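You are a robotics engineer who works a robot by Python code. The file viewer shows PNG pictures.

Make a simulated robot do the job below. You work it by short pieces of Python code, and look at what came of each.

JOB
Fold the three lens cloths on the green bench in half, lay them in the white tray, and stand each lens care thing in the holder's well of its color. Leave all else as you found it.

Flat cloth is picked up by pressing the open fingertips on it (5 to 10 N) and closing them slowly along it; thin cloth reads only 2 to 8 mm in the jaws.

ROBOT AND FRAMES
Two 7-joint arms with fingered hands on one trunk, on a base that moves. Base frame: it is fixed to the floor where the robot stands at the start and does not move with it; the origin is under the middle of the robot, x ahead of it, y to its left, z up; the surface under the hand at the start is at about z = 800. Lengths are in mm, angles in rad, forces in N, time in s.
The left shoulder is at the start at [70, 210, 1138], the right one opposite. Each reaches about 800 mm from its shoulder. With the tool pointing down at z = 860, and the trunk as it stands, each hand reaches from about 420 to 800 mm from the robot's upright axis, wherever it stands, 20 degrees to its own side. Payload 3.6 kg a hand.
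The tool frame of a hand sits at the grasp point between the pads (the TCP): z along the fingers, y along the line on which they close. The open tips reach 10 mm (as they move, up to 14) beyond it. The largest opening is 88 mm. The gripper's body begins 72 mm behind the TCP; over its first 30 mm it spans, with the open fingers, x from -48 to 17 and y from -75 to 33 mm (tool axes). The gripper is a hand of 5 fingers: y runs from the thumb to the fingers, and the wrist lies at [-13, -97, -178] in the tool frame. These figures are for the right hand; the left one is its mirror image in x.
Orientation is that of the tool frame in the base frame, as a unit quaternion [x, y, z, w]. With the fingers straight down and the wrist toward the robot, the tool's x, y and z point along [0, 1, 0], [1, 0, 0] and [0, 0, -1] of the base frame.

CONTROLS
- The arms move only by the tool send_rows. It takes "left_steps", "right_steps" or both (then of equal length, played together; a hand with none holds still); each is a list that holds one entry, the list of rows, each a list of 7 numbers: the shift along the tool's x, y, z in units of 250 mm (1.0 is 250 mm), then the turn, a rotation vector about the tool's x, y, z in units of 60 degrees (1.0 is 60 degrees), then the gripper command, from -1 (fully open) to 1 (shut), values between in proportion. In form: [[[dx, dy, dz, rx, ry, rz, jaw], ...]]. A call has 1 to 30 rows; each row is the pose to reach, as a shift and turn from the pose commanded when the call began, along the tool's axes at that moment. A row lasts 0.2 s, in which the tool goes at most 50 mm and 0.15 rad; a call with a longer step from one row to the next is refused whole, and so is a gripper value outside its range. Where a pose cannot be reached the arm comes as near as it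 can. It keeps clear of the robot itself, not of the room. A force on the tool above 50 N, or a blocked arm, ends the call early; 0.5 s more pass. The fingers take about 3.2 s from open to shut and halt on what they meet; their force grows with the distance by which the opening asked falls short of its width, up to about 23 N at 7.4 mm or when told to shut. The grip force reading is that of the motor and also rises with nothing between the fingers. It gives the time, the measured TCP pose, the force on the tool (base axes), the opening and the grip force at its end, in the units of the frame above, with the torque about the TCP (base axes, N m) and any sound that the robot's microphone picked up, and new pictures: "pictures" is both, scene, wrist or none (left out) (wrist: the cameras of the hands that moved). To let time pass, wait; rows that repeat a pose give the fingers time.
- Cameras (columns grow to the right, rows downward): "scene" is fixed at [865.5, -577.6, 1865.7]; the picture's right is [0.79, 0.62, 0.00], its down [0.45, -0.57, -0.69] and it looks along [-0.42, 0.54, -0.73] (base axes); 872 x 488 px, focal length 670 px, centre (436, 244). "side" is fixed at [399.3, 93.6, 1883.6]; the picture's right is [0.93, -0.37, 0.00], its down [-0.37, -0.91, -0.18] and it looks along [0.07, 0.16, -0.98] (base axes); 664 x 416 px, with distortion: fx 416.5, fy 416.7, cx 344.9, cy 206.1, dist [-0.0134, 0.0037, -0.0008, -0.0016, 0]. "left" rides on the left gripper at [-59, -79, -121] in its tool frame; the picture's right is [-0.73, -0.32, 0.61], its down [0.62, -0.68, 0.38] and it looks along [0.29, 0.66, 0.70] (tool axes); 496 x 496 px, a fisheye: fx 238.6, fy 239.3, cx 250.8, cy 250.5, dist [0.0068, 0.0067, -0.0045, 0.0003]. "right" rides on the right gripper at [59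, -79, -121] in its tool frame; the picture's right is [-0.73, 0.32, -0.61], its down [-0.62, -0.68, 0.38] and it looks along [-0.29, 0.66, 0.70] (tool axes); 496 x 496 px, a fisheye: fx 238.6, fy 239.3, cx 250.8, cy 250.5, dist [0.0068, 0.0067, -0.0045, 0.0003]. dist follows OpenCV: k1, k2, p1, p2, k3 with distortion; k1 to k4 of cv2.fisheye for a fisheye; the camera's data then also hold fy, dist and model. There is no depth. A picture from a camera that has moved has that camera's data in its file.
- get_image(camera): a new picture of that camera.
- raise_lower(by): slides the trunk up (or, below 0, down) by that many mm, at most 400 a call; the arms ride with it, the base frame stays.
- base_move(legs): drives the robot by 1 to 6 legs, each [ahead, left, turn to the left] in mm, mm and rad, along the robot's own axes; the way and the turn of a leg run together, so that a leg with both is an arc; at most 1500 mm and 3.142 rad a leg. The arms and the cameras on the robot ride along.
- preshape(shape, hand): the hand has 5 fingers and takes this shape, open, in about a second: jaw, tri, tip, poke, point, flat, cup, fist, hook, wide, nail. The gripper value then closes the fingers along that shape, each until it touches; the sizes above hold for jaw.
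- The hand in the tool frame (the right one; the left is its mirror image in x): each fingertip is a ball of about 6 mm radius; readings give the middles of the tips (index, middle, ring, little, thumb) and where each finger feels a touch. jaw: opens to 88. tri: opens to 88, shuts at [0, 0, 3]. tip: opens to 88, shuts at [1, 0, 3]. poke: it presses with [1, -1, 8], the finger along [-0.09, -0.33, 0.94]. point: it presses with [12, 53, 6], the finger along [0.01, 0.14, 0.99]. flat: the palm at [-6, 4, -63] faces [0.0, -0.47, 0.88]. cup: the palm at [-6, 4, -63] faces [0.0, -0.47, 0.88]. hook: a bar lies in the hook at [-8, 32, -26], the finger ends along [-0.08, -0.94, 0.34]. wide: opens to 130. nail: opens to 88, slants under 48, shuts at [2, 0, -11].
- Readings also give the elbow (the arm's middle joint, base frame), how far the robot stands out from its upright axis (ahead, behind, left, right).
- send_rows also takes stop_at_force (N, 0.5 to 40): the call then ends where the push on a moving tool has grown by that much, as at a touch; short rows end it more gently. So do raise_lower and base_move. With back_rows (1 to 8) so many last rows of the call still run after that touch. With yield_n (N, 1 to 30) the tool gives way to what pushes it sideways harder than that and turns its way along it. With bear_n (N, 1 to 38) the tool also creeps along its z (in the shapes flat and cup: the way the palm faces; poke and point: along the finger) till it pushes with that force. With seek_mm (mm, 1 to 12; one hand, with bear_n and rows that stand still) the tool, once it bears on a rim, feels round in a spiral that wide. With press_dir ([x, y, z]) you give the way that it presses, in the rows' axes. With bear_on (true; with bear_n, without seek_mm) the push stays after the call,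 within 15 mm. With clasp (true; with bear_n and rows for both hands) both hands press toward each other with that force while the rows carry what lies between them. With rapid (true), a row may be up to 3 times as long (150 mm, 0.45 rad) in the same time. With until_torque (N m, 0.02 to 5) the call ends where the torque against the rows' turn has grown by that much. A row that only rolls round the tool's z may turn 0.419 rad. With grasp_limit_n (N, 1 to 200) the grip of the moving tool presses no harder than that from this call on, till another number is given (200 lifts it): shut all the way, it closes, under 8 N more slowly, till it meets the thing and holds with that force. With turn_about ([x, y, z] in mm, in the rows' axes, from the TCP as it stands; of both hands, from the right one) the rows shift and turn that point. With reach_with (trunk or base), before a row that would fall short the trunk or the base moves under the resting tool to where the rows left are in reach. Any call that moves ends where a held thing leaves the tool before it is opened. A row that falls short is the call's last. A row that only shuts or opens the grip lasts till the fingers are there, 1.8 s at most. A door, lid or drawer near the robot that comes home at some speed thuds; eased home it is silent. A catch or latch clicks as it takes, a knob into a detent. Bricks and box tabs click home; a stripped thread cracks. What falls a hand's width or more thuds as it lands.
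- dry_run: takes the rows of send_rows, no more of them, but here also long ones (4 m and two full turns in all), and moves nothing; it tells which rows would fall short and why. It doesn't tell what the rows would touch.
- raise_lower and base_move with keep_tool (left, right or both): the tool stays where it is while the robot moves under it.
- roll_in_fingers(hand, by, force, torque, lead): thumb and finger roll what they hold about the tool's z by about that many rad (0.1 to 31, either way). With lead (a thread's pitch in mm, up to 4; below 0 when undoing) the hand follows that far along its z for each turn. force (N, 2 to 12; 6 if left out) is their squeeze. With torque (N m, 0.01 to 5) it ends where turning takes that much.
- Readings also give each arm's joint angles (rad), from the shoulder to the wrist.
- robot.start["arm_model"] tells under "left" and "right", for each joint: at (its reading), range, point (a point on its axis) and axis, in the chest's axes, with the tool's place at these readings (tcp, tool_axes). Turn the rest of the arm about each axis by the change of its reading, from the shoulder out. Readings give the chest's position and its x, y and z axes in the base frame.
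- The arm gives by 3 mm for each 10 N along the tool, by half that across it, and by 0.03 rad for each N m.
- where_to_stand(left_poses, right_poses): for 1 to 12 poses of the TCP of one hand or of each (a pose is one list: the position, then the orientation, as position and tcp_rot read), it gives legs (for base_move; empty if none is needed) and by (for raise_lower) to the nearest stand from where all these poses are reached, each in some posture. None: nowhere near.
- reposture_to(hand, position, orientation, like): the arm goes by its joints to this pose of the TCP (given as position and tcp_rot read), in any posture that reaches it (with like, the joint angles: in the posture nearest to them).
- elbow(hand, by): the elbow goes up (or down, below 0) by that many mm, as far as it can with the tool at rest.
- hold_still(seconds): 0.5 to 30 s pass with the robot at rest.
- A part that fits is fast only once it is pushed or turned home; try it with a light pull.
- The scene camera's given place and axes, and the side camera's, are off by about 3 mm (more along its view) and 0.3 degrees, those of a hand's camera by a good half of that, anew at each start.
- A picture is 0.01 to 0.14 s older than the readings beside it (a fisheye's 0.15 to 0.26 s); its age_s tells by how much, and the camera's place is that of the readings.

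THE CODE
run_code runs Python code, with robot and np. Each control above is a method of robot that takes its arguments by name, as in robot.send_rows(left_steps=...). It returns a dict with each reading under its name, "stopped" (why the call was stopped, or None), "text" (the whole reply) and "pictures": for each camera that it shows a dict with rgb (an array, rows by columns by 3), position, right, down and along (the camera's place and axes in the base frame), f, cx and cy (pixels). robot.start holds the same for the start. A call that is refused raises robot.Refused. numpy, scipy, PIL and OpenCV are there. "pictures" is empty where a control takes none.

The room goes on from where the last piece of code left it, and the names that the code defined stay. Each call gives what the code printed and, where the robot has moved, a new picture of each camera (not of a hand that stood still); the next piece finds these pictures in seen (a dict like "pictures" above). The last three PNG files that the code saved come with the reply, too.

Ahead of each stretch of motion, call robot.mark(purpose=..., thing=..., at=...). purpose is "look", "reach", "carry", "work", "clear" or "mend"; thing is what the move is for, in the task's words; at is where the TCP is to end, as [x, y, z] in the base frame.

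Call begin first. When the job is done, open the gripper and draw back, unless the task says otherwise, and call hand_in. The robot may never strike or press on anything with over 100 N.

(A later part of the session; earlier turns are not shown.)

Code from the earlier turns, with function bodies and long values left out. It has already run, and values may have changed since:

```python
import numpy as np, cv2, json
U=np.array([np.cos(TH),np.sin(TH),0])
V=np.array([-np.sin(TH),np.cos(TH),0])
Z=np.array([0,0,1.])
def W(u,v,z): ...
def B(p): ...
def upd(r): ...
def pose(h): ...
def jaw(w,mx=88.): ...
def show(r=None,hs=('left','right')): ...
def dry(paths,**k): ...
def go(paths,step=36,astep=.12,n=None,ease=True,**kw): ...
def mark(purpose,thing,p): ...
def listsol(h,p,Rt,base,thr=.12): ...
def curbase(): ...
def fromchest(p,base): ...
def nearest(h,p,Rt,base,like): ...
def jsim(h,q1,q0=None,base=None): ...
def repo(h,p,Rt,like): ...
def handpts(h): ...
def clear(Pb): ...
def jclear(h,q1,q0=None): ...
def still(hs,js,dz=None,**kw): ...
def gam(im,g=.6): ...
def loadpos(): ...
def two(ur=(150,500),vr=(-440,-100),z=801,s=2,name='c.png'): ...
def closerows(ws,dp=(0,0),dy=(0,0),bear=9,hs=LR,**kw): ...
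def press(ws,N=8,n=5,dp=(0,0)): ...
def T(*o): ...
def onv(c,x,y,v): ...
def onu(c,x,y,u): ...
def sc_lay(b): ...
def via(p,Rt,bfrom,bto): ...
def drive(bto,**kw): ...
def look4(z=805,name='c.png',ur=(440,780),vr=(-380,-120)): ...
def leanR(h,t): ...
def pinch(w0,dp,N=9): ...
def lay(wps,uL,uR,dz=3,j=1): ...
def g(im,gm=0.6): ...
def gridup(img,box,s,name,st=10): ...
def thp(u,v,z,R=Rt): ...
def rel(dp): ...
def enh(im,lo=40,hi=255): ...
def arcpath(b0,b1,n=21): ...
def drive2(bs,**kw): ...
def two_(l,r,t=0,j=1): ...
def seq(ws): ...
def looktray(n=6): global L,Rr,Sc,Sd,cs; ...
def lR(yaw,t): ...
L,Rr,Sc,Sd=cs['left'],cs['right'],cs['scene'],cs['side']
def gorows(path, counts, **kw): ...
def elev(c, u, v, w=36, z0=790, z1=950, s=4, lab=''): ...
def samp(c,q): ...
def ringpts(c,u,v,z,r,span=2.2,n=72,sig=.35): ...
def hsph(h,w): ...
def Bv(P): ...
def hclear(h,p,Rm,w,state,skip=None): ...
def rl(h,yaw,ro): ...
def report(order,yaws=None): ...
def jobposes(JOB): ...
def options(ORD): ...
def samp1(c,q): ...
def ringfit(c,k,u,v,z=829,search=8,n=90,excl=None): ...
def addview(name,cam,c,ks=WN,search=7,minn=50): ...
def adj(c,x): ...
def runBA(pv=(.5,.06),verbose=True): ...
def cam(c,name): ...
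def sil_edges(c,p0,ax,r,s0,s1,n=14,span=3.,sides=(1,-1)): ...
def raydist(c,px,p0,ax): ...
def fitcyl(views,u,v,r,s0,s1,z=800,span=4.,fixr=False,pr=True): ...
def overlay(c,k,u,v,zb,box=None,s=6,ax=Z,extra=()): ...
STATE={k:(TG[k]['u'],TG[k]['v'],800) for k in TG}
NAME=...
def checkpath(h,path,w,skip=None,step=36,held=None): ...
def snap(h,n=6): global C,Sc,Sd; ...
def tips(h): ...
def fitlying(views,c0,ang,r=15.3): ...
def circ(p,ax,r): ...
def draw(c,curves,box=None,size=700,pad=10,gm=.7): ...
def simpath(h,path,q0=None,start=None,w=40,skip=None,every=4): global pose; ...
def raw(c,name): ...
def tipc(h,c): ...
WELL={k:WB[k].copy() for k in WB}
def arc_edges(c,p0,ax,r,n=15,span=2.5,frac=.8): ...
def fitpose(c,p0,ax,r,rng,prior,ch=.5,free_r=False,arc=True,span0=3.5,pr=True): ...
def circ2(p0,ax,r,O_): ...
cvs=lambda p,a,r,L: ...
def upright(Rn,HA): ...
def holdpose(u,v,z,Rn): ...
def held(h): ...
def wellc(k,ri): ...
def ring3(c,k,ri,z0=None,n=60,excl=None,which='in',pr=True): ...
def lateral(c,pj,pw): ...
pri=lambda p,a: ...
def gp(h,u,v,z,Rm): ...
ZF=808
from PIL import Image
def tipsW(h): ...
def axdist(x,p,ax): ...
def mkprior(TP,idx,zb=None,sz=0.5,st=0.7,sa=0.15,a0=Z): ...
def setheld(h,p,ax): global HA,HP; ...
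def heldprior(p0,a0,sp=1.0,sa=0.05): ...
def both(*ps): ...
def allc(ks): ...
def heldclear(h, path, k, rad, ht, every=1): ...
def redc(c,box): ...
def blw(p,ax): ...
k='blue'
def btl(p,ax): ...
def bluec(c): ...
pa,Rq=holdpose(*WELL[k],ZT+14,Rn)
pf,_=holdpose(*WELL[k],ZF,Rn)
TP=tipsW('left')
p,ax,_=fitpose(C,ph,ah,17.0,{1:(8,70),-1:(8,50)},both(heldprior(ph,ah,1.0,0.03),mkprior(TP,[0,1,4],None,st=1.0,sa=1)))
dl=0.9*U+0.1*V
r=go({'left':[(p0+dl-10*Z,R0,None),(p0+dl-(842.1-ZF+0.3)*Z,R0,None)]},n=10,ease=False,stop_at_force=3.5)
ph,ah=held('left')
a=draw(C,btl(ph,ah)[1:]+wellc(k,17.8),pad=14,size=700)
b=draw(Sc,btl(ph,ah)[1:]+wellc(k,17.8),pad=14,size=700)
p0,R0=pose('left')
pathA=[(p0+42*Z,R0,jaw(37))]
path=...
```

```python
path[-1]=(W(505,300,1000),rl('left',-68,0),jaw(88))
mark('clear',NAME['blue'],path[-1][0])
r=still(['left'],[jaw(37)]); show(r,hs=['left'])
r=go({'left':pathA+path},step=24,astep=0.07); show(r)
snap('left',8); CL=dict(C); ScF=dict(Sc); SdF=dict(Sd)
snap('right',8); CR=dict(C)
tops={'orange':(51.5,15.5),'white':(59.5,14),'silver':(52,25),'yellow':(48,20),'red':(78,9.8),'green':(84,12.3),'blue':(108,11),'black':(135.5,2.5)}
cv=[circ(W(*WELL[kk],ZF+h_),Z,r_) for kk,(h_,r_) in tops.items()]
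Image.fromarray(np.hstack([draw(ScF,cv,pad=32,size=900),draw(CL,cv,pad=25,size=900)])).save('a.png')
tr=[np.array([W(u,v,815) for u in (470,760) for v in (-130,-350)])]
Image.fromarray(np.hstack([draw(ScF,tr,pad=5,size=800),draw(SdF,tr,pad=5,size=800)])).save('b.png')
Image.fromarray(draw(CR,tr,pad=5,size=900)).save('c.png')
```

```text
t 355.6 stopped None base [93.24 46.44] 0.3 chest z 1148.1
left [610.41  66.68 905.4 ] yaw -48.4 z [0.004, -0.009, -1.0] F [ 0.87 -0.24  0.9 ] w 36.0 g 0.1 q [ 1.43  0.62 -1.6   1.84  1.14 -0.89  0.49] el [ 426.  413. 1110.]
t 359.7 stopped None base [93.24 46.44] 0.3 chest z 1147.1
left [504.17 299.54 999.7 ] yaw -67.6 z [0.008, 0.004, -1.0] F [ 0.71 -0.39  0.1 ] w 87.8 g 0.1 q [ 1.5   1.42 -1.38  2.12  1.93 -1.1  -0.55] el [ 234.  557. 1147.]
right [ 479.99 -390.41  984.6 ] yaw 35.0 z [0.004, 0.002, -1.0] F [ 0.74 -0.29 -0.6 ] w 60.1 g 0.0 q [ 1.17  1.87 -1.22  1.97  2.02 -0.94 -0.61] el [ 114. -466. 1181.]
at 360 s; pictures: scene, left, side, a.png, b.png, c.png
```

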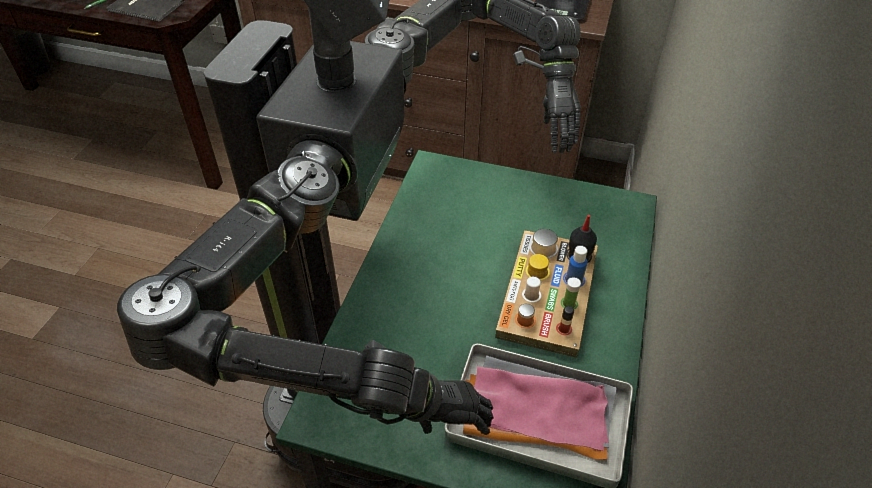

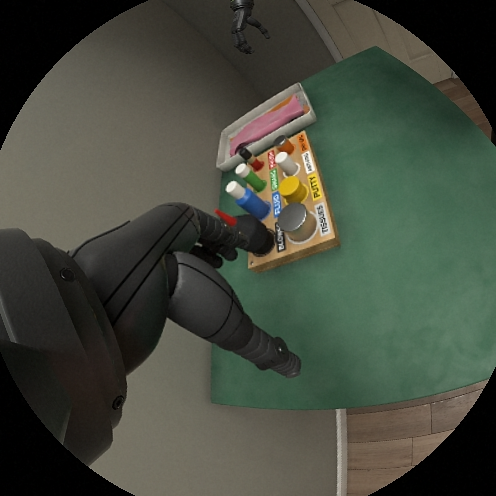

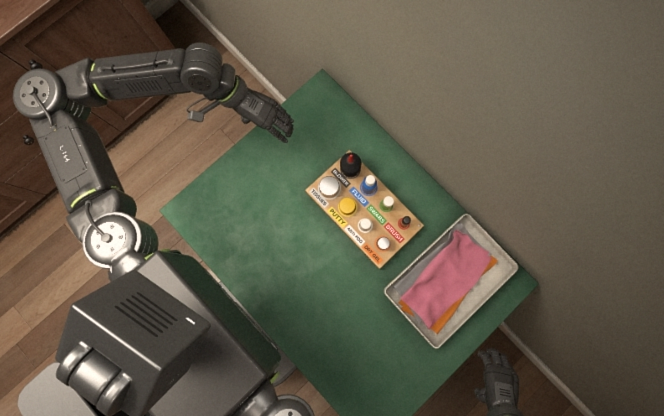

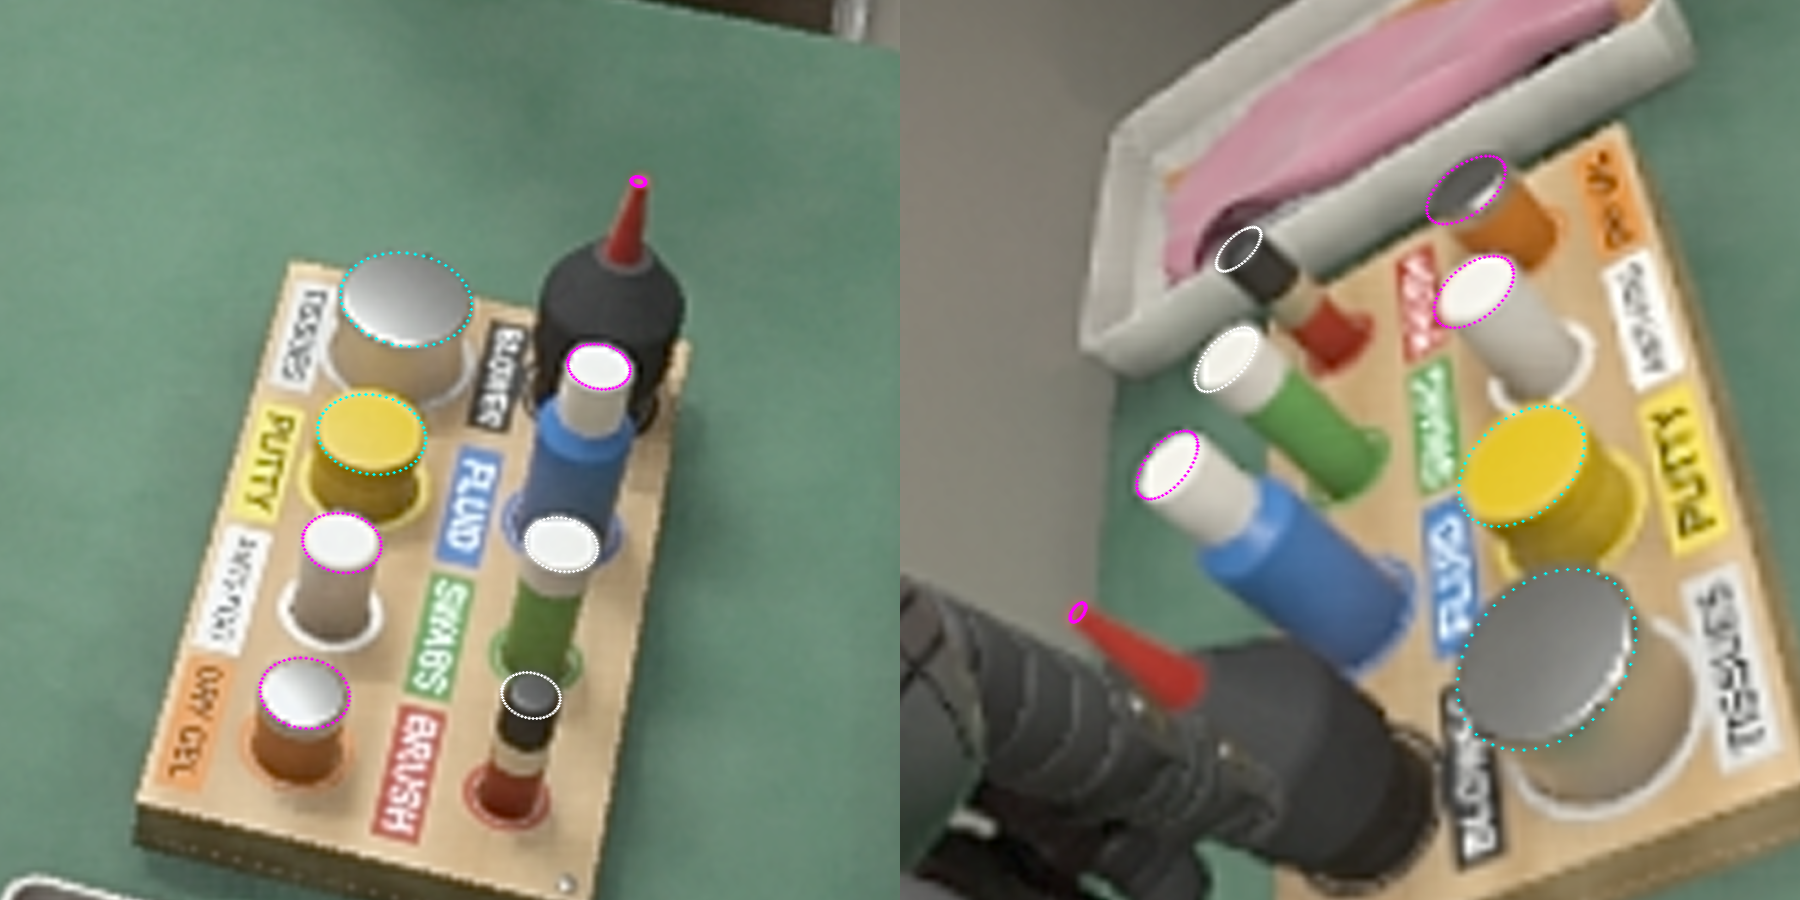

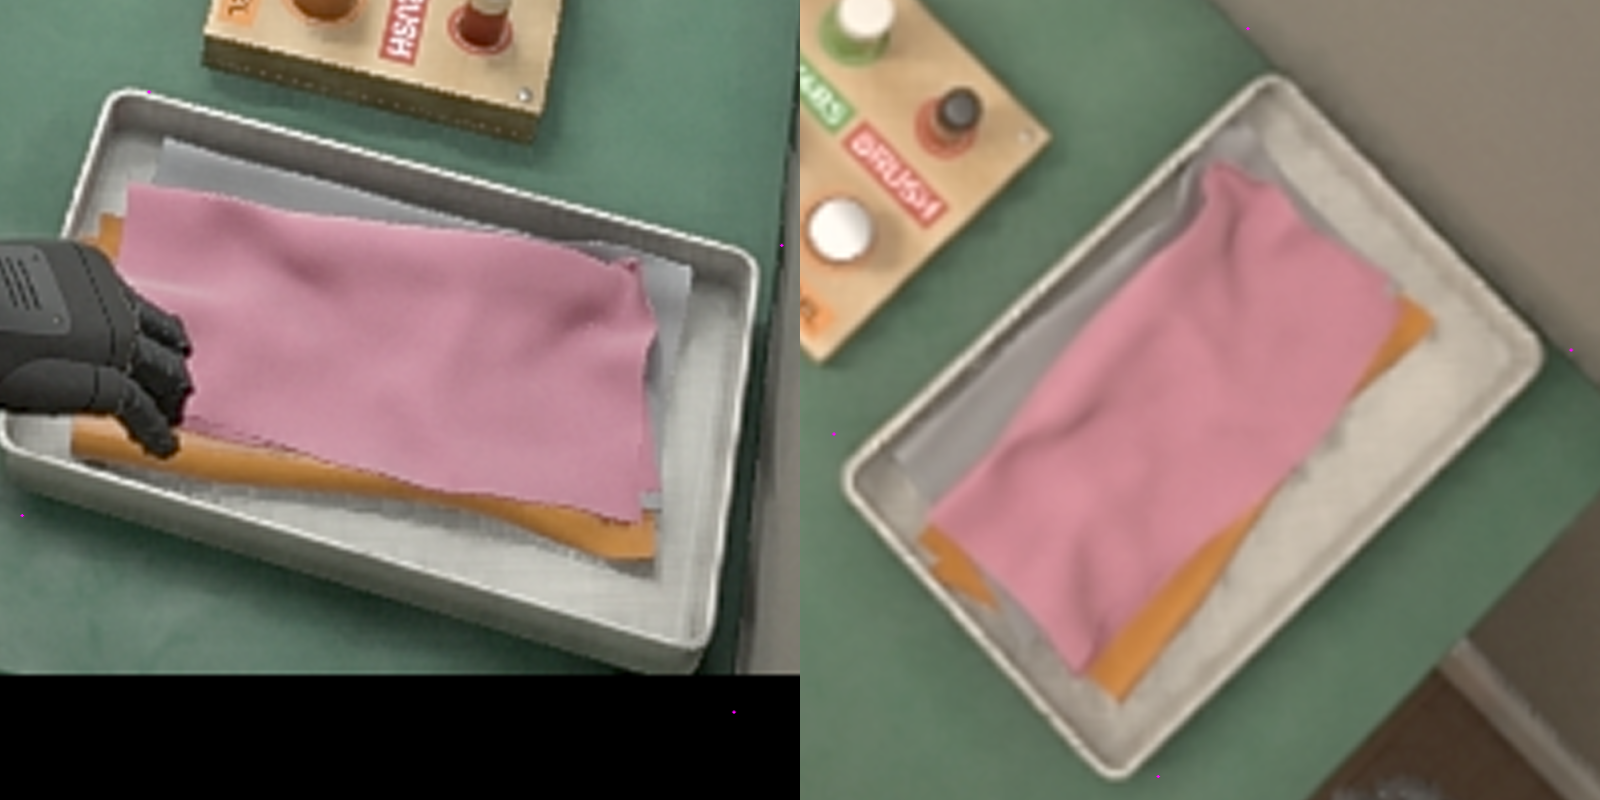

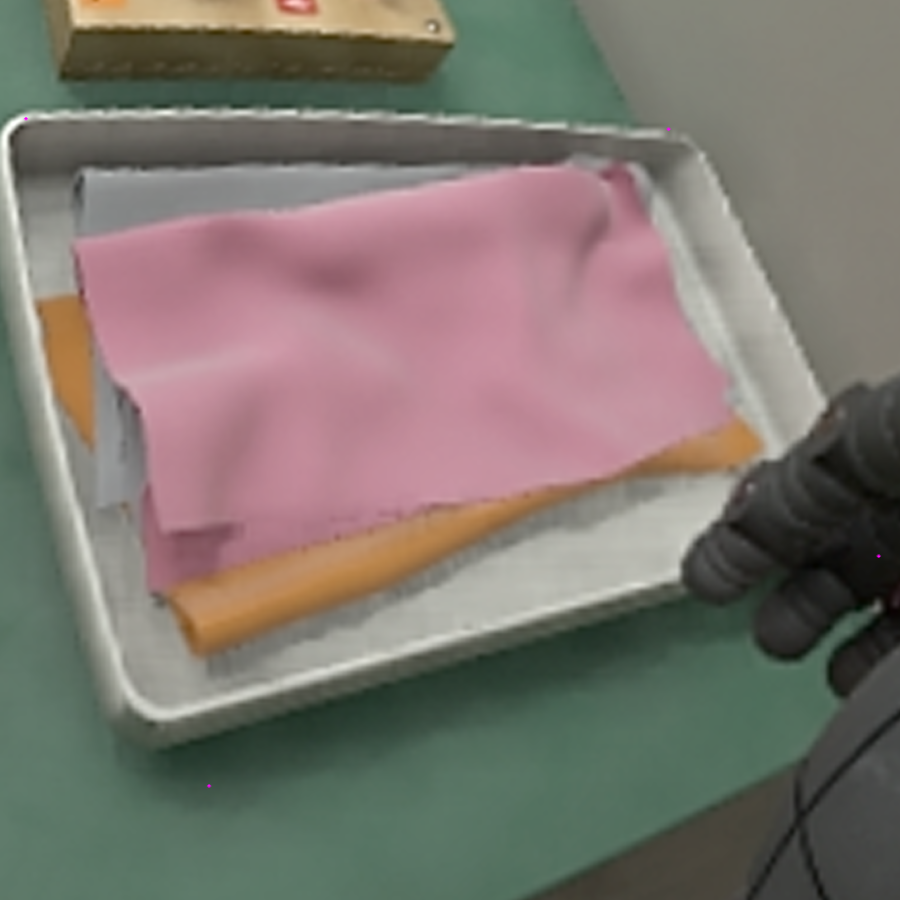

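```python
s0=robot.start['pictures']
a=np.vstack([s0['scene']['rgb'],ScF['rgb'].astype(np.uint8)])
Image.fromarray(a.astype(np.uint8)).resize((int(872*1.6),int(976*1.6)),Image.LANCZOS).save('a.png')
if 'side' in s0:
    b=(0.5*s0['side']['rgb'].astype(float)+0.5*SdF['rgb'].astype(float))[120:380,280:560]
    Image.fromarray(b.astype(np.uint8)).resize((1120,1040),Image.LANCZOS).save('b.png')
else: print(s0.keys())
```

```text
at 360 s; pictures: a.png, b.png
```

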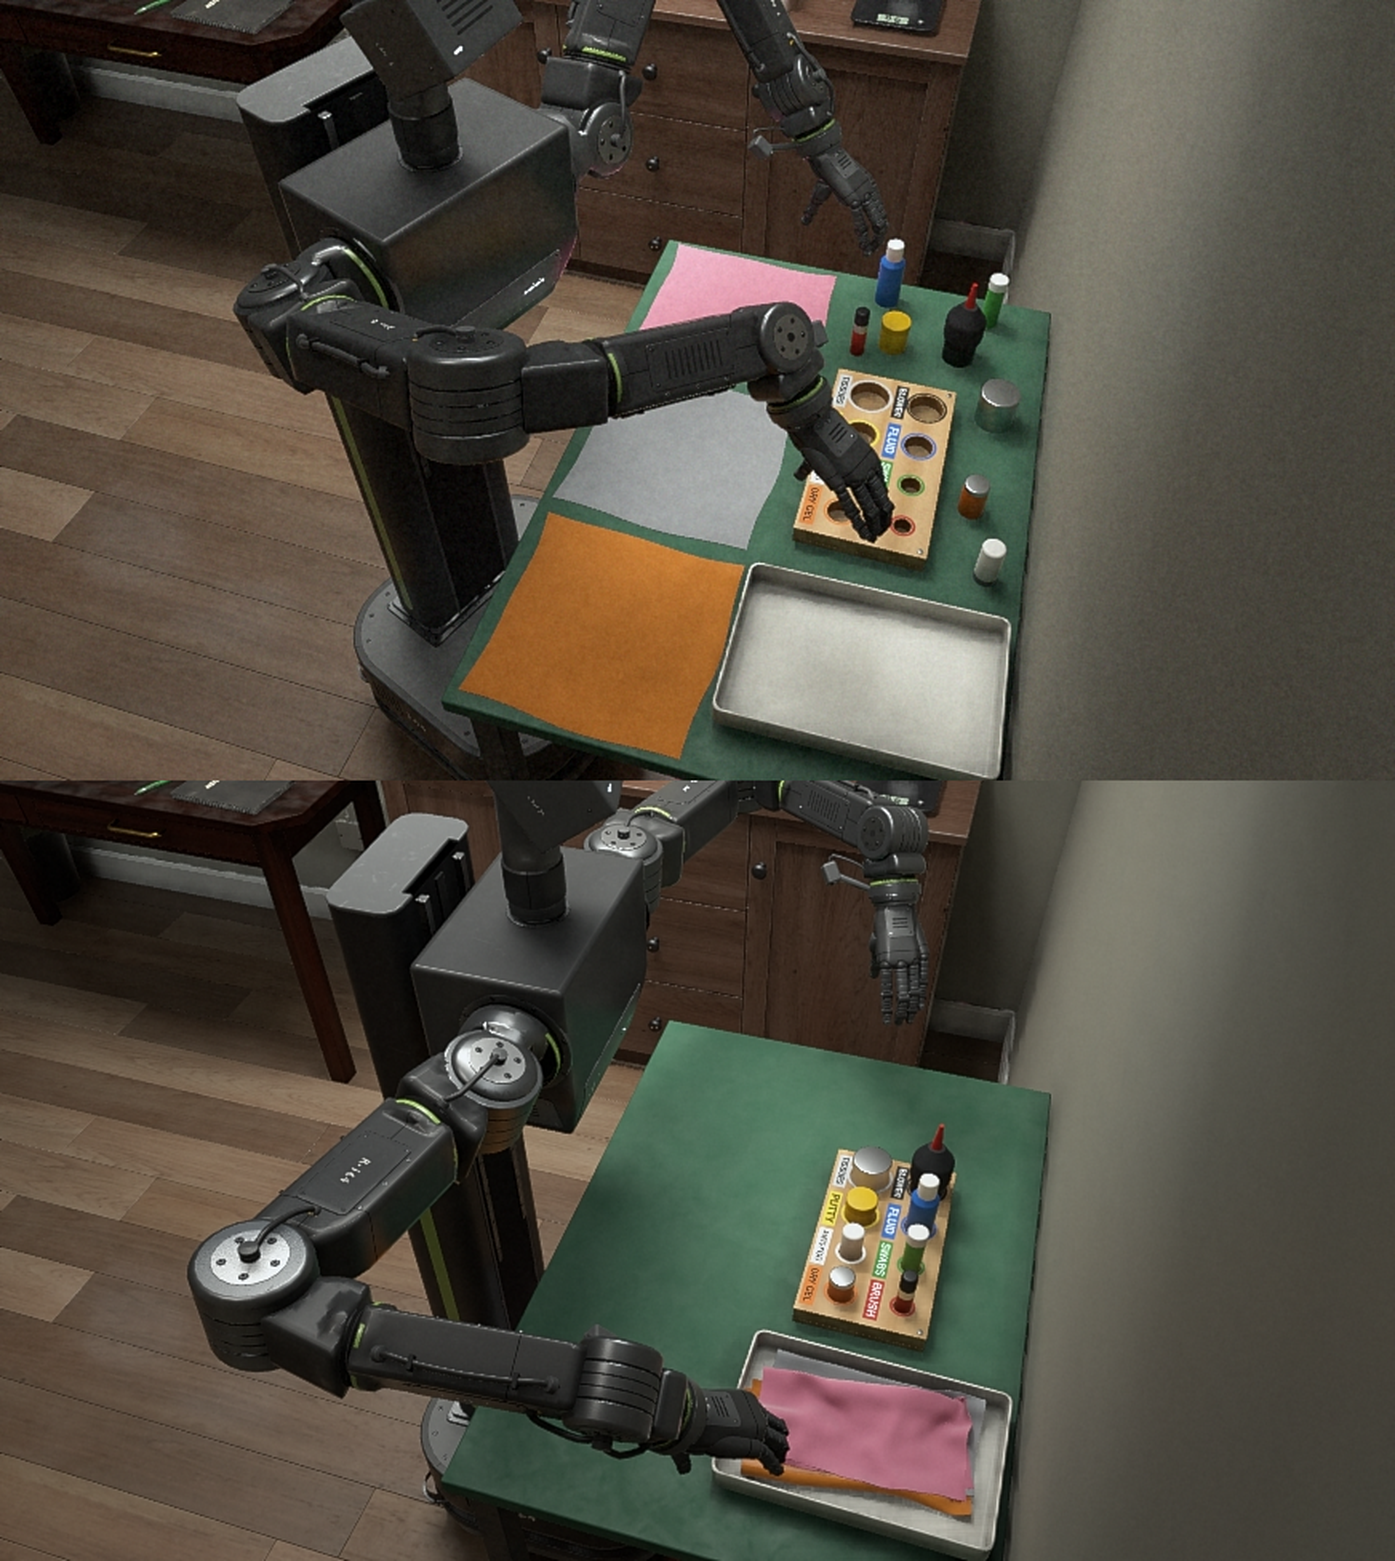

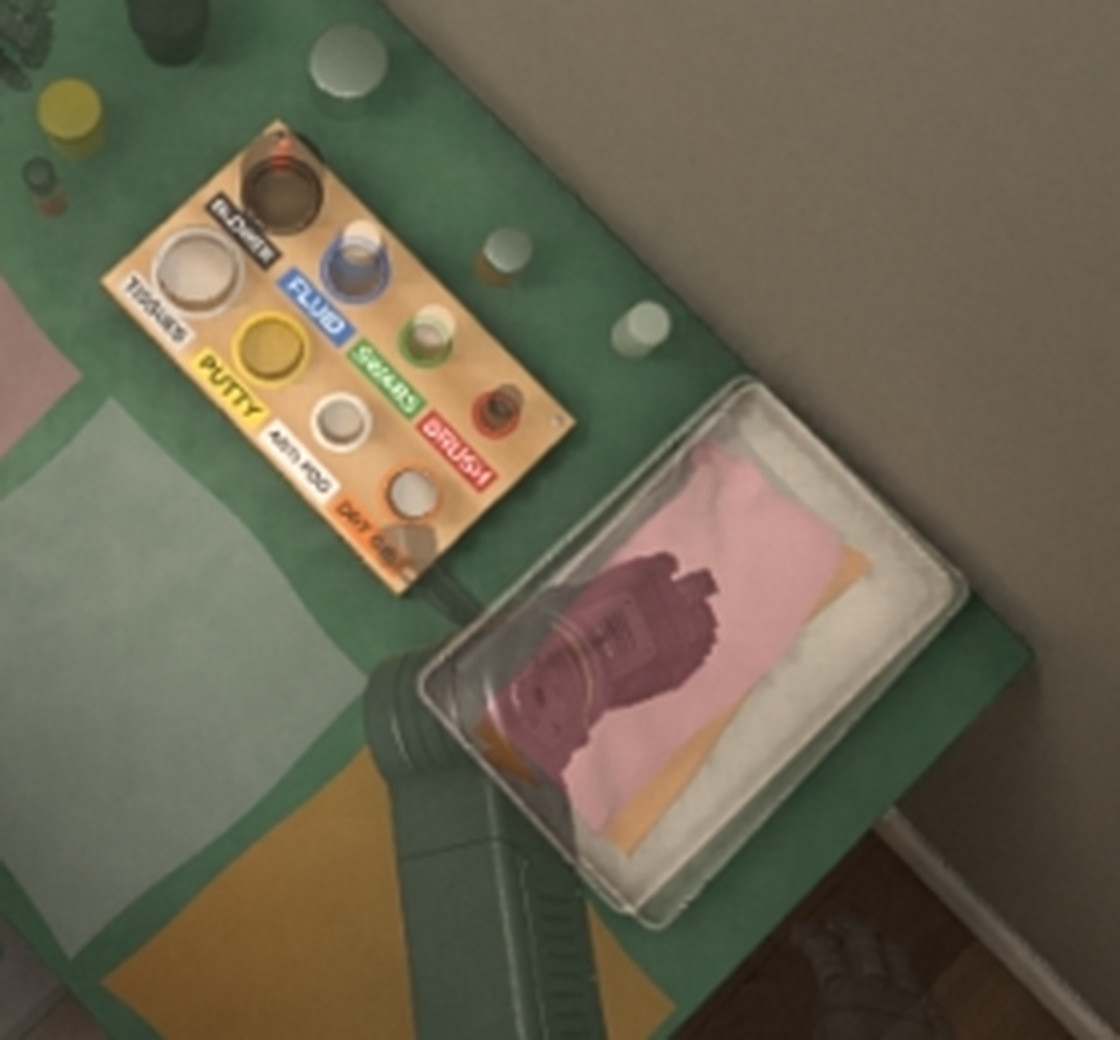

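Request:
hand_in()

```text
Handed in.
```

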